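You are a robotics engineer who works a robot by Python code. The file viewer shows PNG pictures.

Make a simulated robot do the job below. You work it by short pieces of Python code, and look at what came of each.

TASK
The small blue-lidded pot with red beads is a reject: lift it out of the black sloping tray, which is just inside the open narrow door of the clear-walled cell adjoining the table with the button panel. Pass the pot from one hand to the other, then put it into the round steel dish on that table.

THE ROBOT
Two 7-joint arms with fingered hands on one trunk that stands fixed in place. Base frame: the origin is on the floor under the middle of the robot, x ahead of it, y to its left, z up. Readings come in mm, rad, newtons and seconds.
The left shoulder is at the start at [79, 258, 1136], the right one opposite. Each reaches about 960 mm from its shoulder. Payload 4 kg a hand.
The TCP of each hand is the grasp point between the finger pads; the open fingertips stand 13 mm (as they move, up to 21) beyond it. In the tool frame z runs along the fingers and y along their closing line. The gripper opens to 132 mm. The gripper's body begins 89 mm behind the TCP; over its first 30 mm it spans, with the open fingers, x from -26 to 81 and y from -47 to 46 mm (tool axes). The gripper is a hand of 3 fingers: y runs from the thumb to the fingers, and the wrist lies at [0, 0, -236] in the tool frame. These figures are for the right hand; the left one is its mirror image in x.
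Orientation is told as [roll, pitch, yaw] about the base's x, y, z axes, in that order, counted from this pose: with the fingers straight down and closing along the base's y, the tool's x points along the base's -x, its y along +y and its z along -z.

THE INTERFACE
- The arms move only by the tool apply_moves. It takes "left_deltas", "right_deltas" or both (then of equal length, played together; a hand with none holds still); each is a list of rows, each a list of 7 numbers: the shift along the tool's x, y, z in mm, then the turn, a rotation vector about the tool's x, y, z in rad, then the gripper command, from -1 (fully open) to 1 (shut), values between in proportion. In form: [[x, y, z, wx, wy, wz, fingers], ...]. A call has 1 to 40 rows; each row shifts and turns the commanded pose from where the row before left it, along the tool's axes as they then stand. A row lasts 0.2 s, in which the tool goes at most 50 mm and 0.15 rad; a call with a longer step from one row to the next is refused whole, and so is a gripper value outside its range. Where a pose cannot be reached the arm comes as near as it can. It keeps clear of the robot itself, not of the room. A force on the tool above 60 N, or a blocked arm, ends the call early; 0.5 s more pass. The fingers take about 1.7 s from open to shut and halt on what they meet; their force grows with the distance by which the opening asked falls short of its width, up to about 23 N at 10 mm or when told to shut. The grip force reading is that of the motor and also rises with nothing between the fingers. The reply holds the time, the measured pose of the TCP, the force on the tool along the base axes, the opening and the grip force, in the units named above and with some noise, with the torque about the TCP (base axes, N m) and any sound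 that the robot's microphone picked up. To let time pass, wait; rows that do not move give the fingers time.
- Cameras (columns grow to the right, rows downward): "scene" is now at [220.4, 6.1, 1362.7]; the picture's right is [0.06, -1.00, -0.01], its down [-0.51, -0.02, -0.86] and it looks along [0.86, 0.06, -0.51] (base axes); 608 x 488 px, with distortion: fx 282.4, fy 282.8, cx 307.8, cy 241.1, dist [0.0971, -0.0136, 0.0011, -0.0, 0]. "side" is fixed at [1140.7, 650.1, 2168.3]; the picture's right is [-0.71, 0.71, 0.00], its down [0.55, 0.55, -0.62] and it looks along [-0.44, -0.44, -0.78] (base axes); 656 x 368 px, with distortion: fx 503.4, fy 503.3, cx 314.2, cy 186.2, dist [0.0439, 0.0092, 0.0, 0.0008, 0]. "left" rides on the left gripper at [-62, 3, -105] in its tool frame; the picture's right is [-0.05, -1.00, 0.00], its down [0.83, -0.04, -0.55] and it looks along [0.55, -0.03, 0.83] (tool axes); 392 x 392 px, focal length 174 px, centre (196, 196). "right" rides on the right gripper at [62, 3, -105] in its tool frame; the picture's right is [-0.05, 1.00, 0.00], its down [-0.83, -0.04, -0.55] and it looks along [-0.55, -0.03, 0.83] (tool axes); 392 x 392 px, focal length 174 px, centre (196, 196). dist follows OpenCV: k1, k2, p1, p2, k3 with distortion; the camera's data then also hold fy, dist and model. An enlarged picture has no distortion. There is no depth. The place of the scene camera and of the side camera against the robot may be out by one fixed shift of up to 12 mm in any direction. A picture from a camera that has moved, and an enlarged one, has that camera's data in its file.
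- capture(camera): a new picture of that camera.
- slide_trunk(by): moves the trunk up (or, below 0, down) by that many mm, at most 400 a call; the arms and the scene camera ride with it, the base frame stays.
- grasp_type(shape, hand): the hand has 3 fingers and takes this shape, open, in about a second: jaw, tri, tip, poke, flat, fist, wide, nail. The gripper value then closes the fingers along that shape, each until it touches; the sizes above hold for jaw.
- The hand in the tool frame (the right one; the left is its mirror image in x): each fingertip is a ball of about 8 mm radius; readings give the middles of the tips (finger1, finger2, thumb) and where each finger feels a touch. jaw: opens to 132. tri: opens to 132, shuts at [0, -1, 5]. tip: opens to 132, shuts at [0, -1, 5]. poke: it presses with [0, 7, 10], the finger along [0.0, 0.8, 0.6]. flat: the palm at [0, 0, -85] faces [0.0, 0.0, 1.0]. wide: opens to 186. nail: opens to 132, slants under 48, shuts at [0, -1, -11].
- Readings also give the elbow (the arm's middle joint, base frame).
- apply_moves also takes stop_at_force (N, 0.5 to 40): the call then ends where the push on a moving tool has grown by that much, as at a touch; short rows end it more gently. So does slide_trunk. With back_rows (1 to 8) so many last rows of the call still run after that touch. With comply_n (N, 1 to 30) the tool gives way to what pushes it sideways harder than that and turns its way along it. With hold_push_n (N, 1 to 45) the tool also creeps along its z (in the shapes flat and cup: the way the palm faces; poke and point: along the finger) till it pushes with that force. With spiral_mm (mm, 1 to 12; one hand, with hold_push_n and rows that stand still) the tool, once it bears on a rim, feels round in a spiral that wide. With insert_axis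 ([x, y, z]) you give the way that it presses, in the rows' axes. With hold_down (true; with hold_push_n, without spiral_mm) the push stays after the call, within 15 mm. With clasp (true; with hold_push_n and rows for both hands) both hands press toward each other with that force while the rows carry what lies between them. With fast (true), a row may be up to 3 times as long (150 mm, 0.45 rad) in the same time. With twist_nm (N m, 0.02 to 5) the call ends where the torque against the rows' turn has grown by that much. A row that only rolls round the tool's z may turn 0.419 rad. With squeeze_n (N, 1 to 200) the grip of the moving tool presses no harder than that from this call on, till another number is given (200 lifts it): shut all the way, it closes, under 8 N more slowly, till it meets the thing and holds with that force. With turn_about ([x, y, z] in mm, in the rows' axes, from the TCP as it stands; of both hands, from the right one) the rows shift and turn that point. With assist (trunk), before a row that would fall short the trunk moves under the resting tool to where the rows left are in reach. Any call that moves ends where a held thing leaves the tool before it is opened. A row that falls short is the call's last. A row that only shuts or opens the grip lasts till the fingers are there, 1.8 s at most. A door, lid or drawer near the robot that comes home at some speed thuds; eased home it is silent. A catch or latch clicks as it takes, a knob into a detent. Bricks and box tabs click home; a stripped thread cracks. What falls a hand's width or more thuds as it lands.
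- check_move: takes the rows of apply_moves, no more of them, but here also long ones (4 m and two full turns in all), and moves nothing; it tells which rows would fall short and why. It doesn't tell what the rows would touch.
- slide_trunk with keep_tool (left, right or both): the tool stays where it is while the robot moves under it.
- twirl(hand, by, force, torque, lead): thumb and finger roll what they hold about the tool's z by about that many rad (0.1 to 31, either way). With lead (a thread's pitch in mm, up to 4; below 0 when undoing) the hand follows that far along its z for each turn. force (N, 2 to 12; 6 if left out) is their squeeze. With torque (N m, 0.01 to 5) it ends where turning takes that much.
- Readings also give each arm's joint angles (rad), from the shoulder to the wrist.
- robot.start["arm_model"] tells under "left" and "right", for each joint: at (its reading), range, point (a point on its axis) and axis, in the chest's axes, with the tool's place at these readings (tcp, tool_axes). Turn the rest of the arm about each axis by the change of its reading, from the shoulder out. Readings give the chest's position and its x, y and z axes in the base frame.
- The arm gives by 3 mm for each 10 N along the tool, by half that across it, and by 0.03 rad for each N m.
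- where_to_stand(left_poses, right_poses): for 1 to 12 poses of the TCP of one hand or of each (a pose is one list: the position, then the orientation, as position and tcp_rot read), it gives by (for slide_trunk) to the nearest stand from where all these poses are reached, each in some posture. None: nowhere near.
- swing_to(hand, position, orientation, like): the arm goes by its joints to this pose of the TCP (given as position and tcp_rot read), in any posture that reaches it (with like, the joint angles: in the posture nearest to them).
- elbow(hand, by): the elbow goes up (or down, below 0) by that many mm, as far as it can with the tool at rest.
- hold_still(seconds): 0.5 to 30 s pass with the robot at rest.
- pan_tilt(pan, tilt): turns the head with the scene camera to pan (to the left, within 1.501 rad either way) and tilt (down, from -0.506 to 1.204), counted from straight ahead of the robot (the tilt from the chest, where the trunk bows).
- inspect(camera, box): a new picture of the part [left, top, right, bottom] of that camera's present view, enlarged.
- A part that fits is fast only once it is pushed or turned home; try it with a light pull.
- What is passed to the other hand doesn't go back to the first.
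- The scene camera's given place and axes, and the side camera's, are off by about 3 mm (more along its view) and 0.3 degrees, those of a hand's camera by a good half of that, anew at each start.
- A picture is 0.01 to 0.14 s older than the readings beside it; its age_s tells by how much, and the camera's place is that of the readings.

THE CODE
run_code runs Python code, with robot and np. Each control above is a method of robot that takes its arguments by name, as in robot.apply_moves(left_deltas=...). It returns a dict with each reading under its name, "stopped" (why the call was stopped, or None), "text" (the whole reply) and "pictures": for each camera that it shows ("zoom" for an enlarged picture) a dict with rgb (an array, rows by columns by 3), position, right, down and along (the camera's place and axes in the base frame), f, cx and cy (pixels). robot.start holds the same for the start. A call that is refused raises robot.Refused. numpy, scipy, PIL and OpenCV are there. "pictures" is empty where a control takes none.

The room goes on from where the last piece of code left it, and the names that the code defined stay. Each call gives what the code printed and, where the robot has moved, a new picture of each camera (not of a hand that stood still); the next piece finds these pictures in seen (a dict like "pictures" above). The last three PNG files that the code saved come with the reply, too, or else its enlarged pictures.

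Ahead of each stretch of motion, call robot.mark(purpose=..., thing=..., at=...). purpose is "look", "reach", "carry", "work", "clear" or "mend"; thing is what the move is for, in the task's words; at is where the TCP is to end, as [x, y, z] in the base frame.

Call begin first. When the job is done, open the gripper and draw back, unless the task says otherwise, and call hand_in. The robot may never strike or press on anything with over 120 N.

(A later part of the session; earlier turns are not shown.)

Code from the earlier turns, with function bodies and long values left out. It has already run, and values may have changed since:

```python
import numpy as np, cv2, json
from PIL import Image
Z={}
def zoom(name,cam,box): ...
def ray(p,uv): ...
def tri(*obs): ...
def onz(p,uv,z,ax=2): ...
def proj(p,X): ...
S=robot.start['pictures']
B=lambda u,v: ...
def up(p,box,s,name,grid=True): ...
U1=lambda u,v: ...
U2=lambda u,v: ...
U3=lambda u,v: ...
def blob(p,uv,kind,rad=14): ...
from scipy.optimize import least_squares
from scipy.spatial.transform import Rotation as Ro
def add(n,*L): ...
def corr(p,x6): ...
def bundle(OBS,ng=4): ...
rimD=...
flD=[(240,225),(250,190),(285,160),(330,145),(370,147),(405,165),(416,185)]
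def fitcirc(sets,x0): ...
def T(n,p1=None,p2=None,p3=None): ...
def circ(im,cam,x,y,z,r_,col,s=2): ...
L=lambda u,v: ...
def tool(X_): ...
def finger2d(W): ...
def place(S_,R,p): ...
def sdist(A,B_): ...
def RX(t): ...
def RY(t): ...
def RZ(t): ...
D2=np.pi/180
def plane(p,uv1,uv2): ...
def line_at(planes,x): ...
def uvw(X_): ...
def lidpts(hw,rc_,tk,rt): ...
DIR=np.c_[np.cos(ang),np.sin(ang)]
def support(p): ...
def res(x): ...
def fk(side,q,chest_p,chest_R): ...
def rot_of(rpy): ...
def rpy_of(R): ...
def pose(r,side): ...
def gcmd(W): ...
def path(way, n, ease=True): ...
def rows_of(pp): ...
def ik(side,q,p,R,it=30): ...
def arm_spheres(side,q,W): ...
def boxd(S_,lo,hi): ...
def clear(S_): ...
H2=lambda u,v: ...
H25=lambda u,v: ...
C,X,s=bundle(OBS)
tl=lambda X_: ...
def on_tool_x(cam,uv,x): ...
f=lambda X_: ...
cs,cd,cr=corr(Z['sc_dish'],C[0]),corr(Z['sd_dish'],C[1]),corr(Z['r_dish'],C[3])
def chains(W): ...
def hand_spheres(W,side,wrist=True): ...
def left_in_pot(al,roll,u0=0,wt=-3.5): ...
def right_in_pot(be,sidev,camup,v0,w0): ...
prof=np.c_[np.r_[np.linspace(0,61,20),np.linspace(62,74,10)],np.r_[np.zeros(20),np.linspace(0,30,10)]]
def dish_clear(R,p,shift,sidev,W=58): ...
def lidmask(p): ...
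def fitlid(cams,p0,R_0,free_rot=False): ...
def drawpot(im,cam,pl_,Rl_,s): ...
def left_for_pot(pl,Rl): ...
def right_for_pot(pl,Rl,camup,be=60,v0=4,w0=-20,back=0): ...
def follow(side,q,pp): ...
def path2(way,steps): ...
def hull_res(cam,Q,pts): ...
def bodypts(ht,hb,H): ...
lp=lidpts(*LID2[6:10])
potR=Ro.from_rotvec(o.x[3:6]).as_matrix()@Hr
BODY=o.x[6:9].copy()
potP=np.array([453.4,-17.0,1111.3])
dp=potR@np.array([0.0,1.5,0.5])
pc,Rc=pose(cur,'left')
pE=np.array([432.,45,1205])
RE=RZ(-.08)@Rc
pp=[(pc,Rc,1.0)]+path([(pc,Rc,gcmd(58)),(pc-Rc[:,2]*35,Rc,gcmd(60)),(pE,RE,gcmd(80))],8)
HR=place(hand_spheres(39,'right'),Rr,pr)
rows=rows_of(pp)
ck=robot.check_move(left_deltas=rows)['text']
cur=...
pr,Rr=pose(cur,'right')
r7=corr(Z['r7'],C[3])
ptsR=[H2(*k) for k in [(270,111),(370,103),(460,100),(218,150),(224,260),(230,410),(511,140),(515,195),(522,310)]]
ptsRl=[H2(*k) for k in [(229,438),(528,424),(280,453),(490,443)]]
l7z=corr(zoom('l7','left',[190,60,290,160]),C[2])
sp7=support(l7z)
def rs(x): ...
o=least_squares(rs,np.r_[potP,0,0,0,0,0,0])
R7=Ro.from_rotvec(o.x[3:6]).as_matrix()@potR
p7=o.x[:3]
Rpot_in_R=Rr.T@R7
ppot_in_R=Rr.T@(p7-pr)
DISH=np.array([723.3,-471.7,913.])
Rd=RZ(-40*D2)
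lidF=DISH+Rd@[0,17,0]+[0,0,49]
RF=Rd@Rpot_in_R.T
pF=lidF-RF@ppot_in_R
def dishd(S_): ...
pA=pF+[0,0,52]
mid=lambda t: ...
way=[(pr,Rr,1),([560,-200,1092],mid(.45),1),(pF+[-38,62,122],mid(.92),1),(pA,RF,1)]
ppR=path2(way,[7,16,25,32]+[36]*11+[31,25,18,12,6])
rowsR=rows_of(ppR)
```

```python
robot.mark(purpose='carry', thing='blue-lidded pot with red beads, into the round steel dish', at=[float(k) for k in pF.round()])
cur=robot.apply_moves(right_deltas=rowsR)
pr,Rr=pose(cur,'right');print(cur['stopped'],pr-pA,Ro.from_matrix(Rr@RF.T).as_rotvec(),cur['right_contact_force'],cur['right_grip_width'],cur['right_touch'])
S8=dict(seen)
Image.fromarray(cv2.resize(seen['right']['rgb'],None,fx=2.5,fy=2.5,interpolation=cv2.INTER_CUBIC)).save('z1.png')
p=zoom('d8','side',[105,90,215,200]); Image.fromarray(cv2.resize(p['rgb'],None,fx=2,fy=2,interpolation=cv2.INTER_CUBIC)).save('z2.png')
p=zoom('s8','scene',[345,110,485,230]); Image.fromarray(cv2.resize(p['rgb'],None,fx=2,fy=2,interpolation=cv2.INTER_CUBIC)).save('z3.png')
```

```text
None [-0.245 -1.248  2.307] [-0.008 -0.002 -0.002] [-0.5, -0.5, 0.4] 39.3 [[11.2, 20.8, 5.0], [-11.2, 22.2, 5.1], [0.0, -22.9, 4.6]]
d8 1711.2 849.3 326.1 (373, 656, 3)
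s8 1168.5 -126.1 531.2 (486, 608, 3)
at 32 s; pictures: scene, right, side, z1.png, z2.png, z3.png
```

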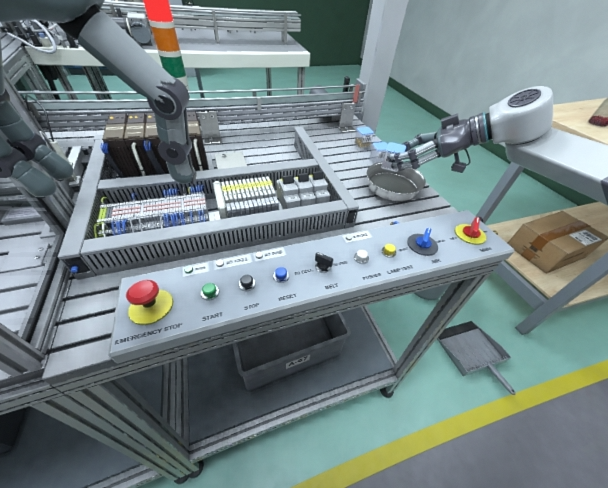

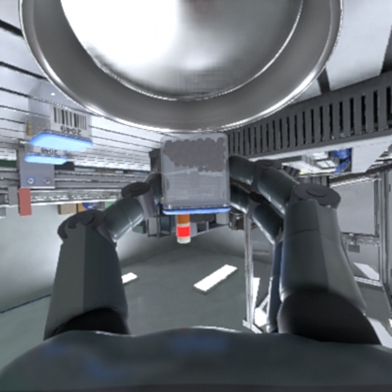

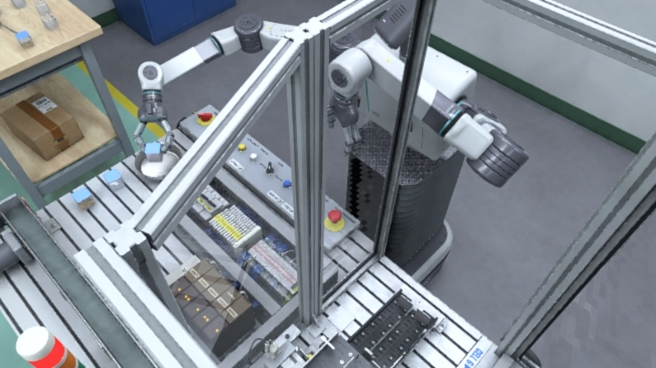

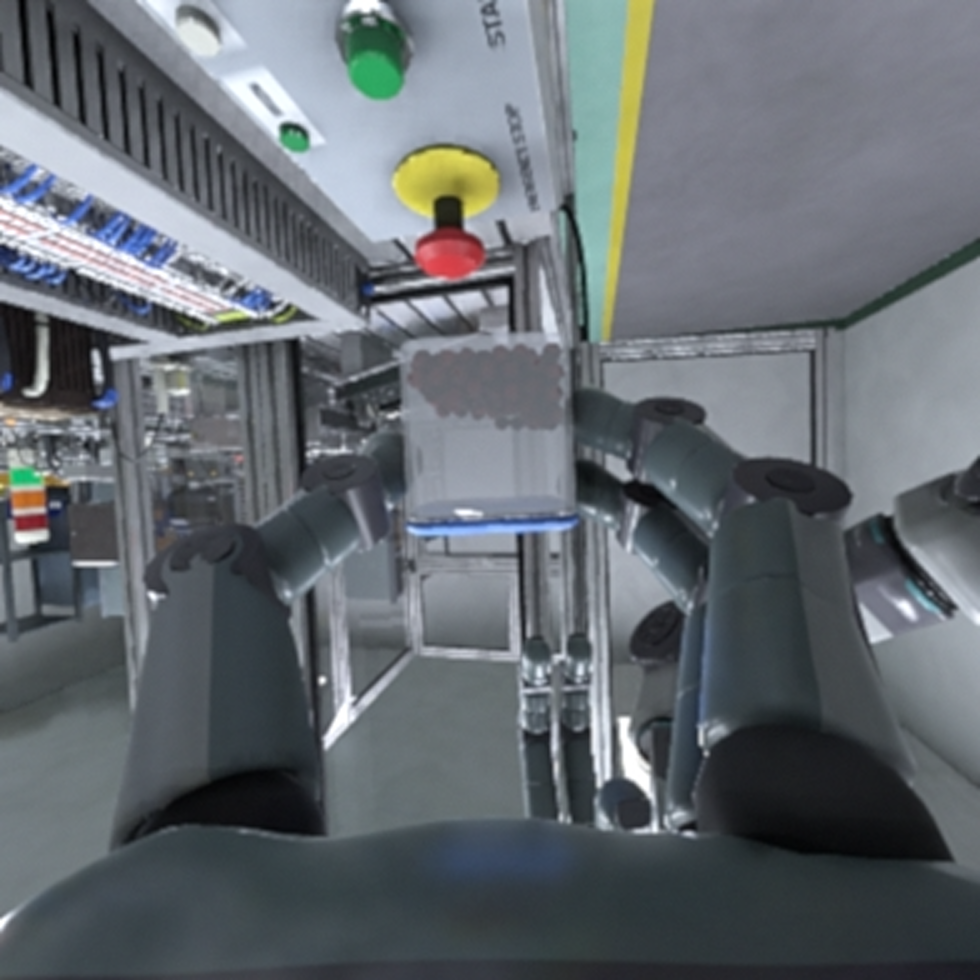

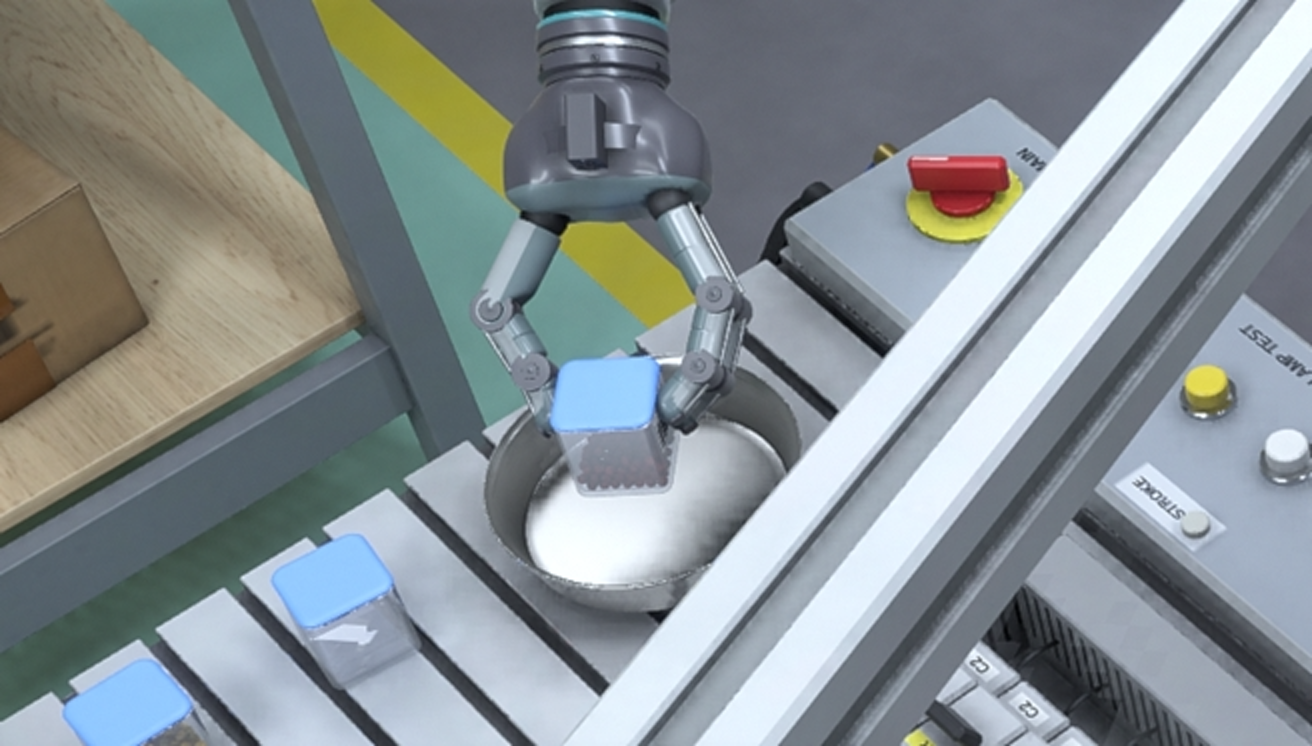

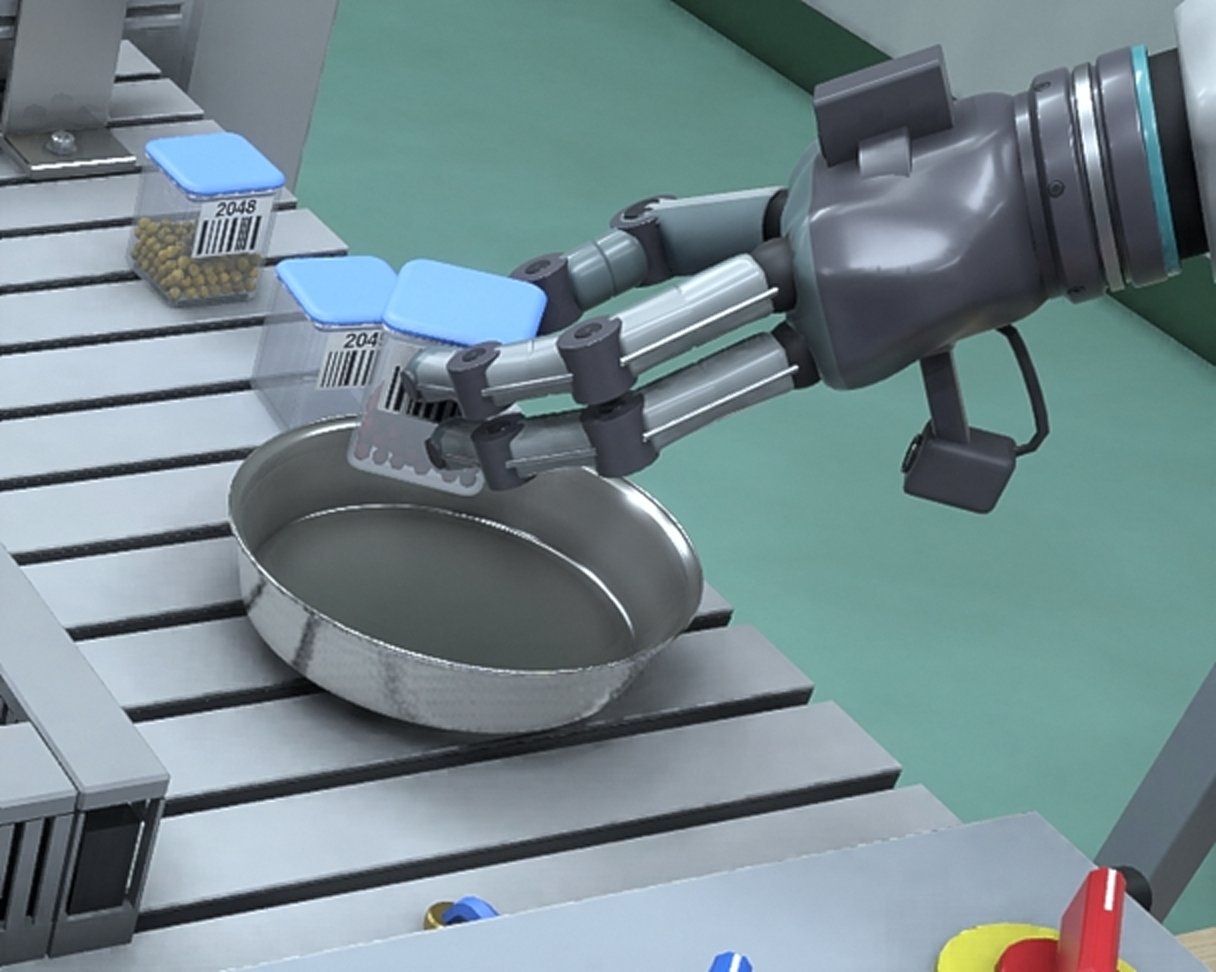

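```python
r8=corr(robot.capture(camera='right')['pictures']['right'],C[3])
im=cv2.resize(r8['rgb'],None,fx=3,fy=3,interpolation=cv2.INTER_CUBIC).copy()
th=np.linspace(0,6.28,120)
circ(im,r8,723,-471.5,942.6,73.6,(255,0,0),3);circ(im,r8,723.6,-471.8,914,62,(0,255,0),3)
Image.fromarray(im[:700]).save('z1.png')
rim8=[(21,10),(28,45),(48,80),(85,108),(130,124),(185,133),(240,126),(290,103),(325,66),(340,25)]
fl8=[(63,10),(76,45),(105,73),(140,92),(185,99),(230,91),(268,66),(293,33)]
print(fitcirc([(r8,rim8),(cd,rimD)],[723,-471,942,74]),fitcirc([(r8,fl8),(cd,flD)],[723,-471,914,62]))
```

```text
(array([ 723.7, -473.5,  941.5,   74.3]), np.float64(1.42)) (array([ 725.5, -473.3,  912.1,   63.5]), np.float64(1.8))
at 32 s; pictures: z1.png
```

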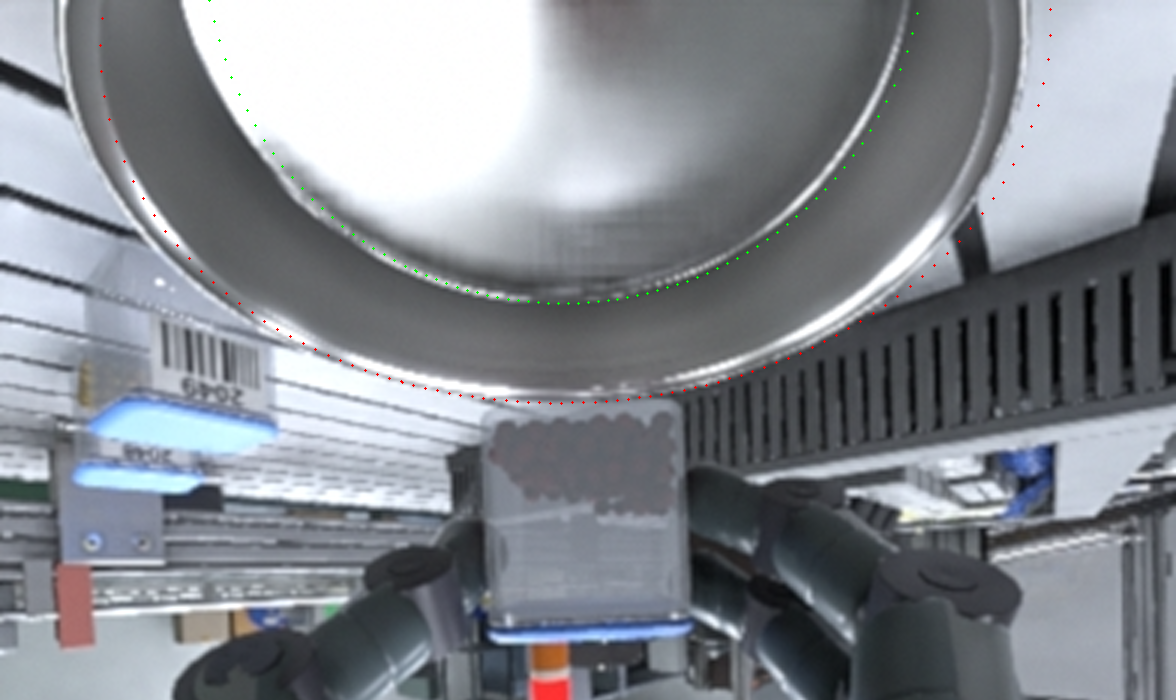

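```python
def fitxy(cam,pts,z,r_):
    Q=np.array([onz(cam,uv,z) for uv in pts]);return least_squares(lambda x:np.hypot(Q[:,0]-x[0],Q[:,1]-x[1])-r_,[724,-472]).x
print(fitxy(r8,rim8,941.5,74),fitxy(r8,fl8,913,62.3))
DISH=np.array([725.8,-474.8,912.5])
lidF=DISH+Rd@[1,17,0]+[0,0,48.7];pF=lidF-RF@ppot_in_R;print(pF)
hs=[50,45,40,35,30,25,20,15,11,8,6,4.5,3.2,2.1,1,0,-1,-2,-3,-4,-5]
pp=[(pr,Rr,1.0)]
for i,h in enumerate(hs):
    t=min(1,(i+1)/6);xy=pr[:2]*(1-t)+pF[:2]*t
    pp.append((np.r_[xy,pF[2]+h],Ro.from_rotvec(Ro.from_matrix(RF@Rr.T).as_rotvec()*t).as_matrix()@Rr,1.0))
robot.mark(purpose='carry', thing='blue-lidded pot with red beads, into the round steel dish', at=[float(k) for k in pF.round()])
cur=robot.apply_moves(right_deltas=rows_of(pp),stop_at_force=2.0)
pr,Rr=pose(cur,'right');print(cur['text'][:200]);print(cur['stopped'],pr-pF,cur['right_contact_force'],cur['right_ft_torque'],cur['right_grip_width'],cur['right_touch'])
p=zoom('d9','side',[105,110,215,200]); Image.fromarray(cv2.resize(p['rgb'],None,fx=2,fy=2,interpolation=cv2.INTER_CUBIC)).save('z2.png')
p=zoom('s9','scene',[355,120,475,220]); Image.fromarray(cv2.resize(p['rgb'],None,fx=2,fy=2,interpolation=cv2.INTER_CUBIC)).save('z3.png')
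```

```text
[ 724.391 -473.91 ] [ 726.032 -474.884]
[ 734.111 -466.695  944.493]
t: 35.7
left_position: [432.1, 44.0, 1205.7]
left_tcp_rot: [-0.098, 0.005, -0.294]
left_contact_force: [0.3, -0.8, -0.4]
left_ft_torque: [0.03, 0.04, 0.0]
left_grip_width: 78.5
left_finger_force: 0.1

stopped in row 18 (right hand): the force on the tool changed by as much as was asked; the commanded pose now lies on the row's line, as far along as the tool got [1.889 2.795 3.807] [-0.6, -0.2, 1.4] [0.0, 0.0, 0.02] 39.4 [[11.7, 21.6, 4.9], [-10.6, 21.3, 5.8], [-0.6, -22.9, 3.8]]
d9 2089.8 964.7 315.6 (373, 656, 3)
s9 1398.3 -212.4 588.1 (486, 608, 3)
at 36 s; pictures: scene, right, side, z2.png, z3.png
```

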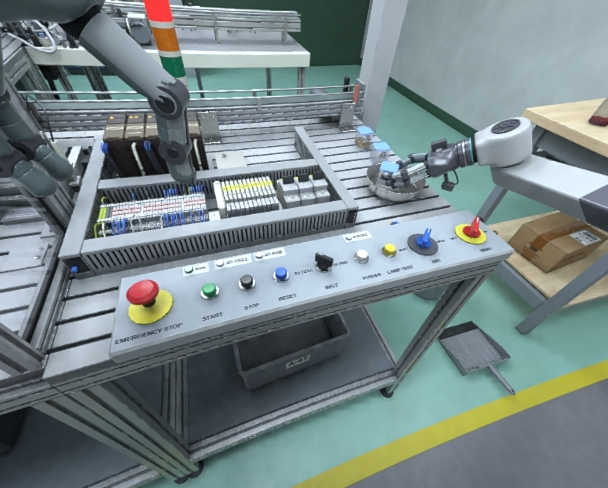

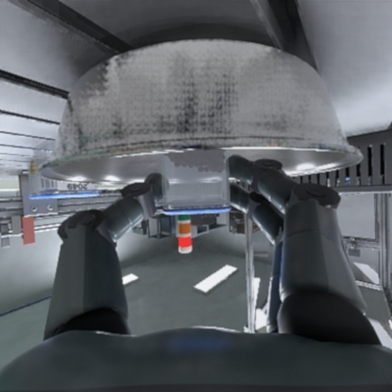

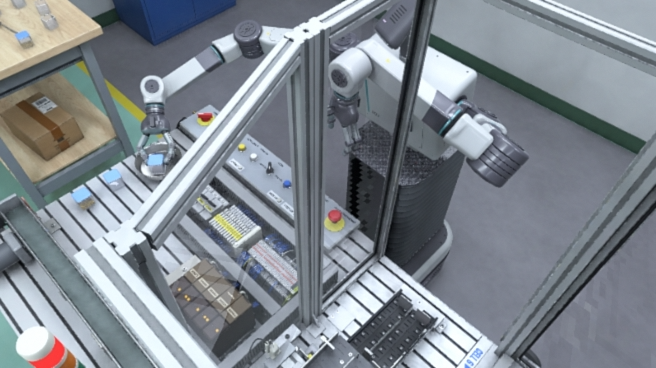

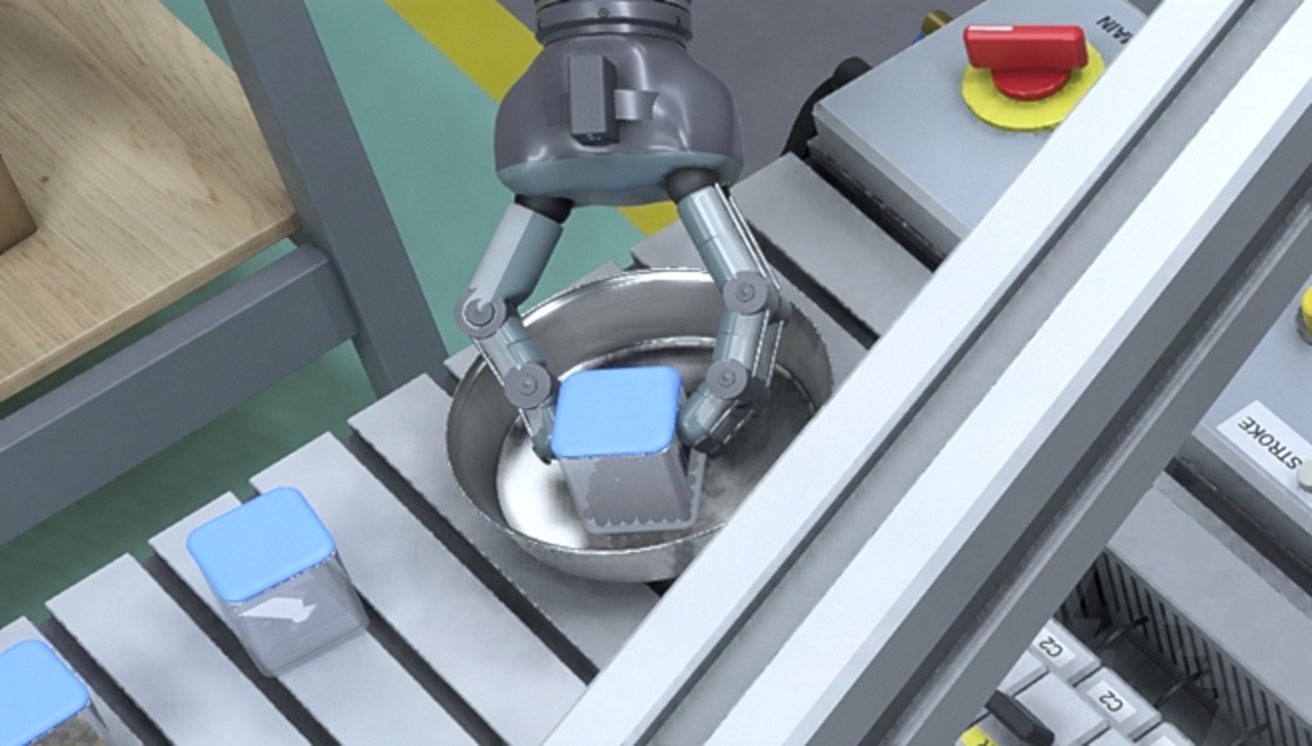

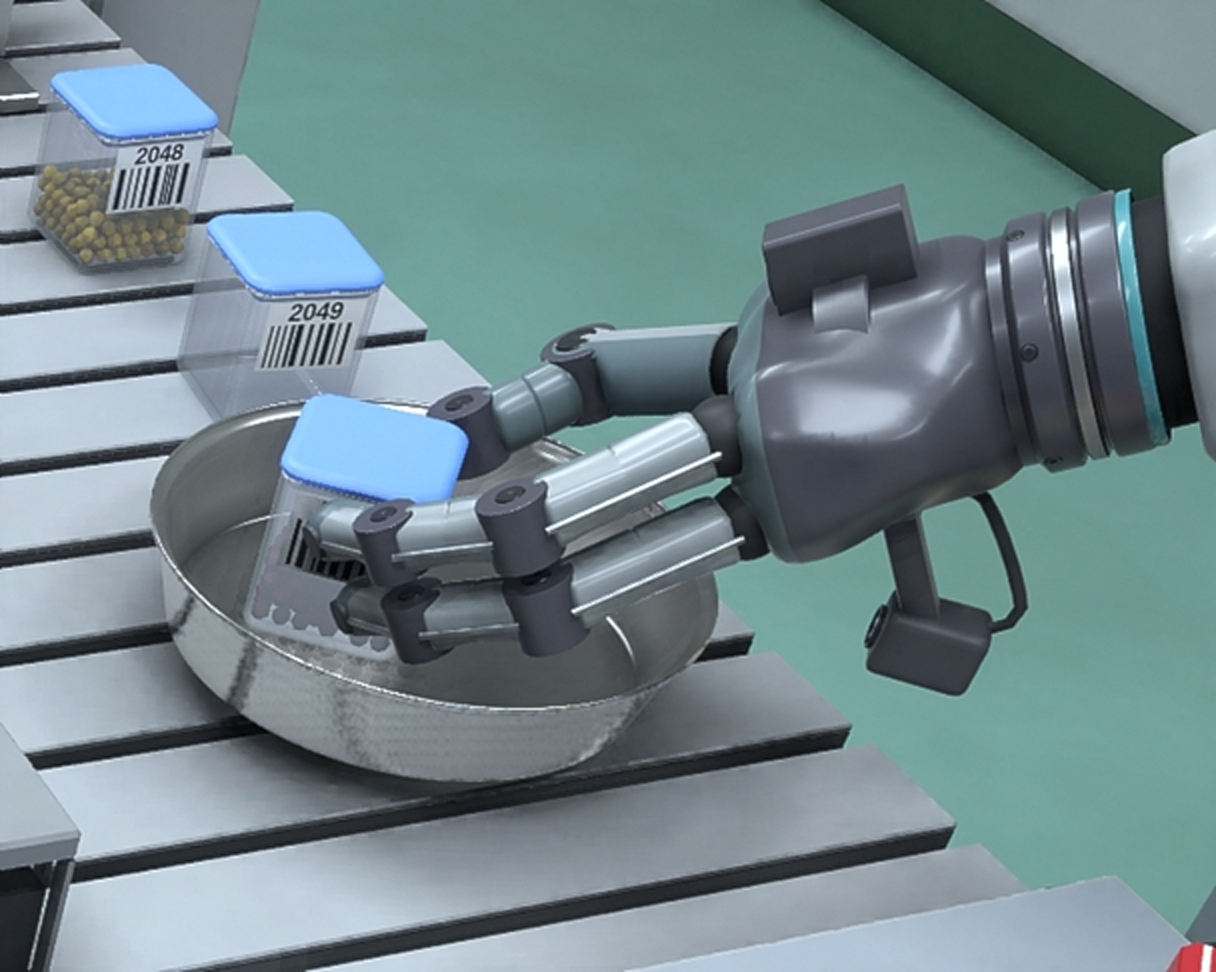

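```python
CP=np.array(cur['chest position']);CR=np.array(cur['chest axes']).T
back=-(Rd@np.array([0,1.,0]))
pE=pr+back*110+[0,0,135]
pp=[(pr,Rr,1.0)]+path([(pr,Rr,gcmd(59)),(pr+back*14+[0,0,34],Rr,gcmd(60)),(pr+back*45+[0,0,80],Rr,gcmd(80)),(pE,Rr,gcmd(125))],11)
for (p_,R_,g),(q,e) in zip(pp,follow('right',cur['right_joint angles'],pp)):
    print(p_.round(),round(e,3),round((1-g)*66),round(dishd(place(hand_spheres(max(39,(1-g)*66),'right'),R_,p_))))
rows=rows_of(pp);ck=robot.check_move(right_deltas=rows)['text'];print(ck)
if ck.startswith('every row'):
    robot.mark(purpose='clear', thing='blue-lidded pot with red beads, standing in the round steel dish', at=[float(k) for k in pE.round()])
    cur=robot.apply_moves(right_deltas=rows);print(cur['text'])
    p=zoom('d10','side',[65,110,235,220]); Image.fromarray(cv2.resize(p['rgb'],None,fx=2,fy=2,interpolation=cv2.INTER_CUBIC)).save('z2.png')
    p=zoom('s10','scene',[345,115,465,215]); Image.fromarray(cv2.resize(p['rgb'],None,fx=2,fy=2,interpolation=cv2.INTER_CUBIC)).save('z3.png')
```

```text
[ 736. -464.  948.] 0.0 0 15
[ 736. -464.  948.] 0.0 59 13
[ 734. -466.  955.] 0.0 59 17
[ 731. -470.  969.] 0.0 60 25
[ 726. -476.  987.] 0.0 62 37
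[ 720. -484. 1003.] 0.0 69 48
[ 712. -492. 1018.] 0.0 75 59
[ 705. -501. 1033.] 0.0 83 70
[ 696. -512. 1046.] 0.0 93 83
[ 687. -523. 1058.] 0.0 103 96
[ 677. -534. 1070.] 0.0 113 110
[ 669. -544. 1079.] 0.0 121 122
[ 665. -548. 1083.] 0.0 125 128
every row is in reach
right fingertips at the last pose, as now bent (base frame): [[642.0, -534.0, 1070.0], [650.0, -524.0, 1090.0], [689.0, -565.0, 1080.0]]
t: 39.6
left_position: [432.2, 44.1, 1205.7]
left_tcp_rot: [-0.098, 0.005, -0.294]
left_contact_force: [-0.7, 0.5, 0.1]
left_ft_torque: [0.0, 0.02, -0.01]
left_grip_width: 78.5
left_finger_force: 0.1
left_shape: jaw
left_fingertips: [[-11.8, 47.9, 4.7], [12.1, 47.8, 4.8], [0.0, -48.9, 4.2]]
left_joint angles: [2.433, 0.565, -1.396, 1.902, 2.327, -1.749, 2.775]
left_elbow: [315.4, 411.7, 1325.0]
right_position: [664.9, -549.2, 1082.0]
right_tcp_rot: [0.002, -1.012, 0.87]
right_contact_force: [0.8, 0.1, 0.5]
right_ft_torque: [-0.05, -0.02, 0.03]
right_grip_width: 119.0
right_finger_force: 0.0
right_shape: jaw
right_fingertips: [[11.7, 69.8, 6.1], [-12.1, 70.0, 5.6], [-0.5, -70.3, 4.4]]
right_joint angles: [1.834, 1.358, -1.581, 1.023, -0.614, 1.29, 0.234]
right_elbow: [180.4, -583.0, 1142.1]
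right joints allow a turn about the tool's z of: [2.793, -3.142]
trunk travel left (down, up): [-176.0, 285.0]
chest position: [44.8, -1.9, 1145.5]
chest axes: [[0.9775, 0.0004, -0.211], [0.0, 1.0, 0.0019], [0.211, -0.0019, 0.9775]]
head pan, tilt: [-0.332, 0.579]
d10 1709.9 881.3 258.3 (373, 656, 3)
s10 1399.4 -165.5 612.5 (486, 608, 3)
at 40 s; pictures: scene, right, side, z2.png, z3.png
```

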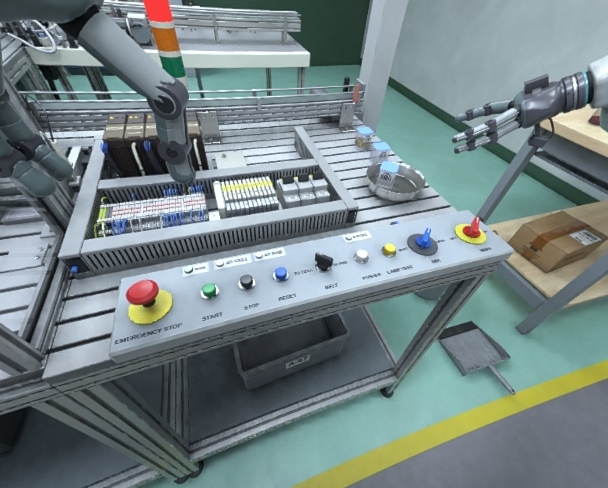

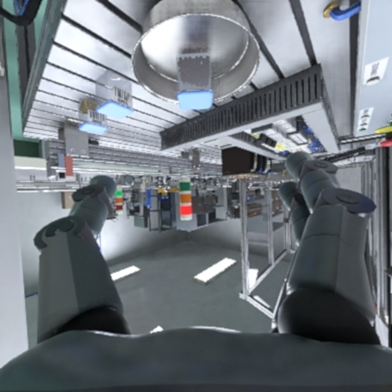

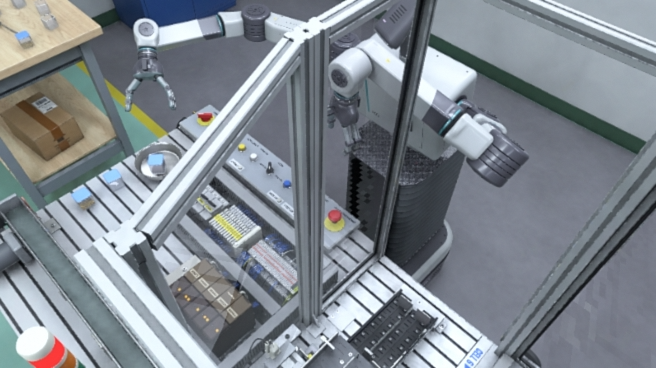

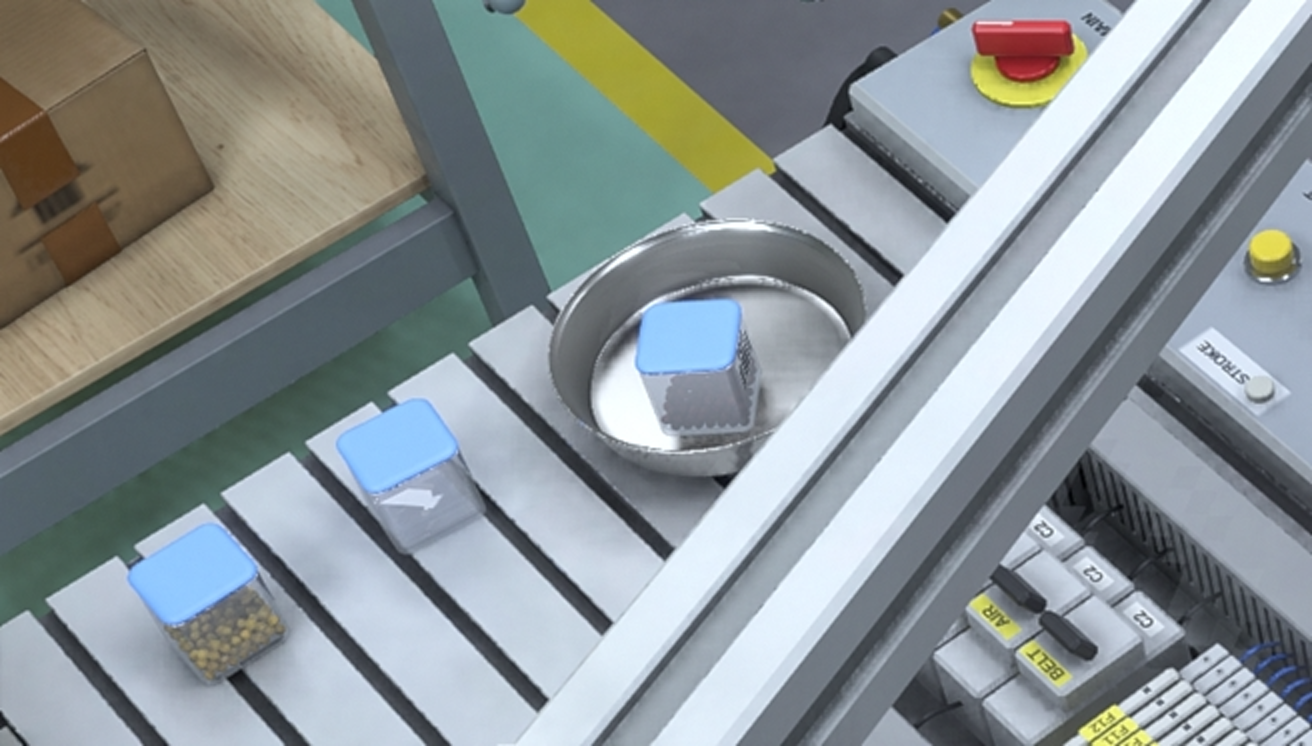

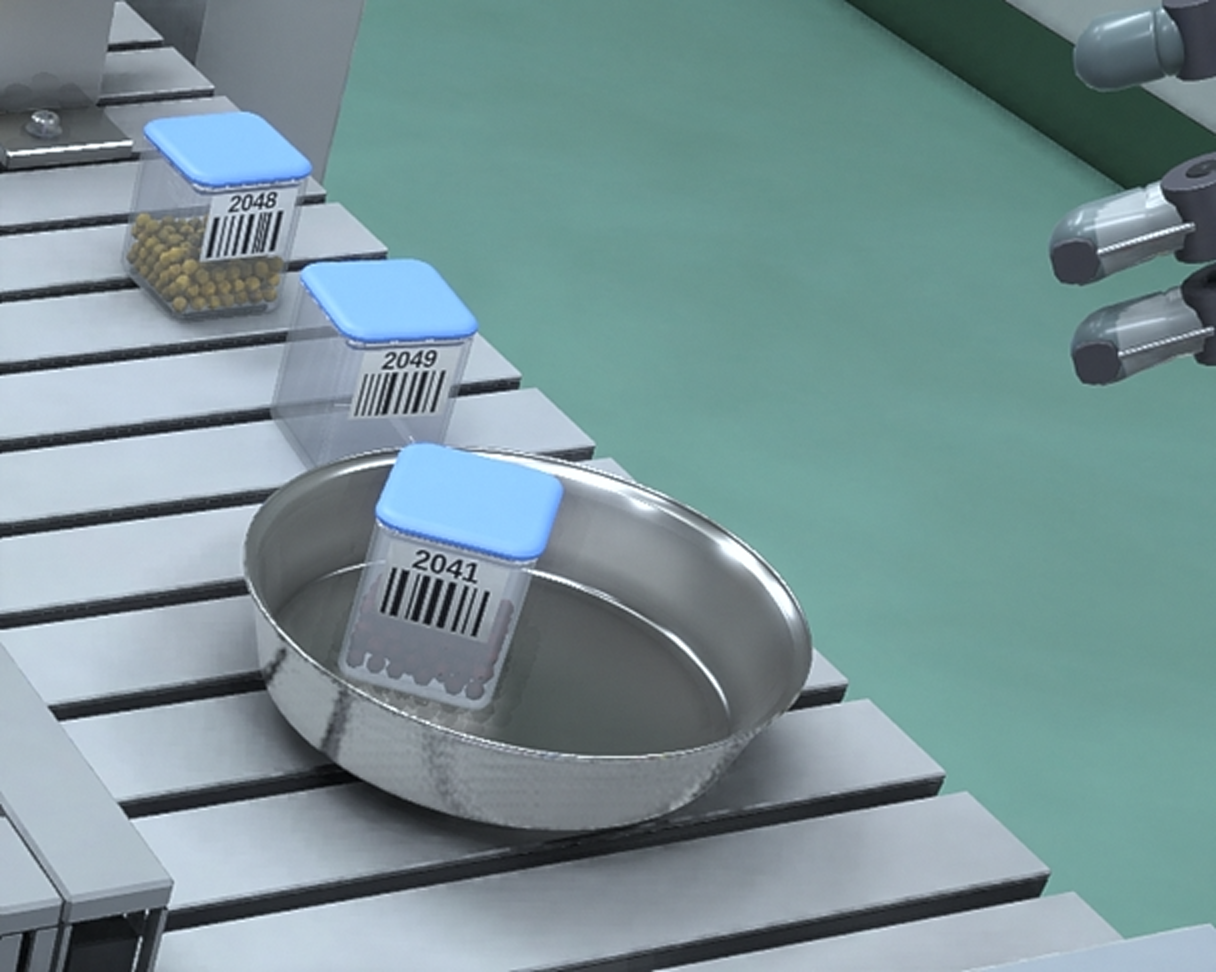

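```python
e=robot.capture(camera='side')['pictures']['side']['rgb'];s0=S['side']['rgb']
df=np.clip(np.abs(cv2.GaussianBlur(e,(0,0),1).astype(int)-cv2.GaussianBlur(s0,(0,0),1).astype(int))*4,0,255).astype(np.uint8)
Image.fromarray(cv2.resize(df,None,fx=2,fy=2)).save('diff.png')
```

```text
at 40 s; pictures: diff.png
```

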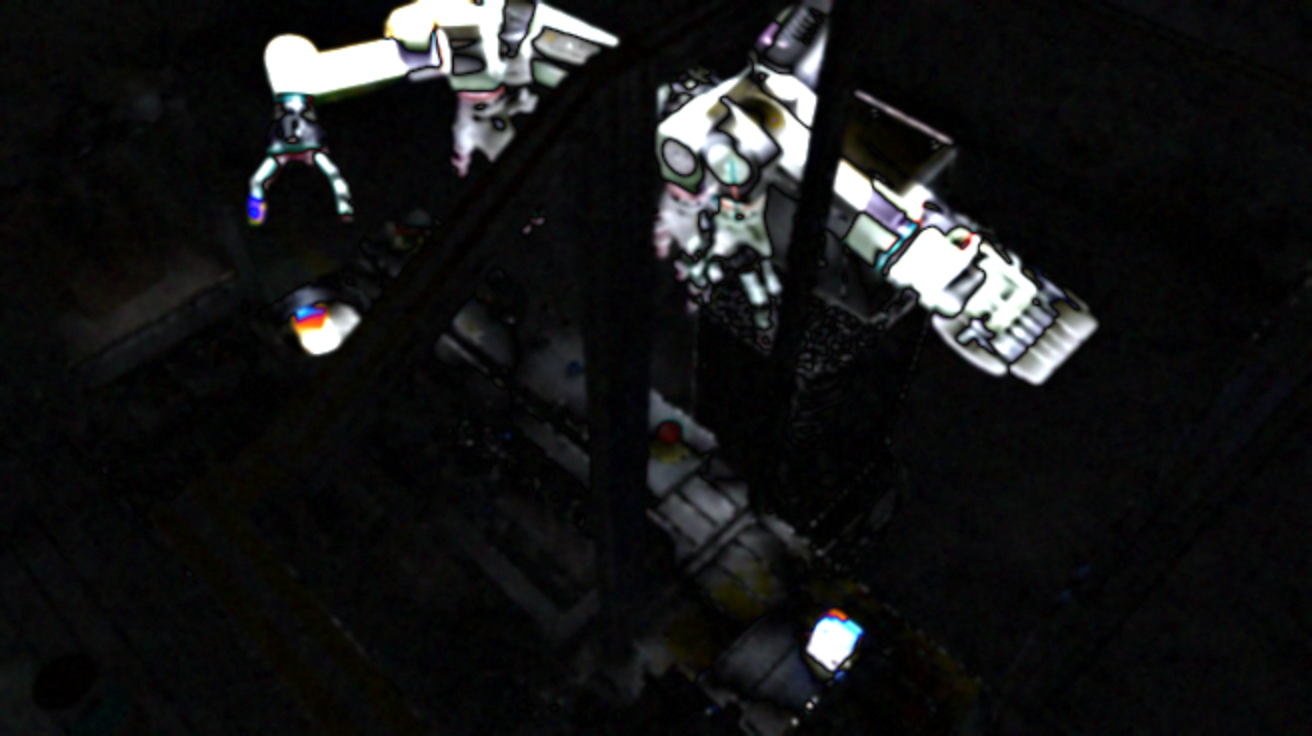

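Request:
hand_in()

```text
Handed in.
```

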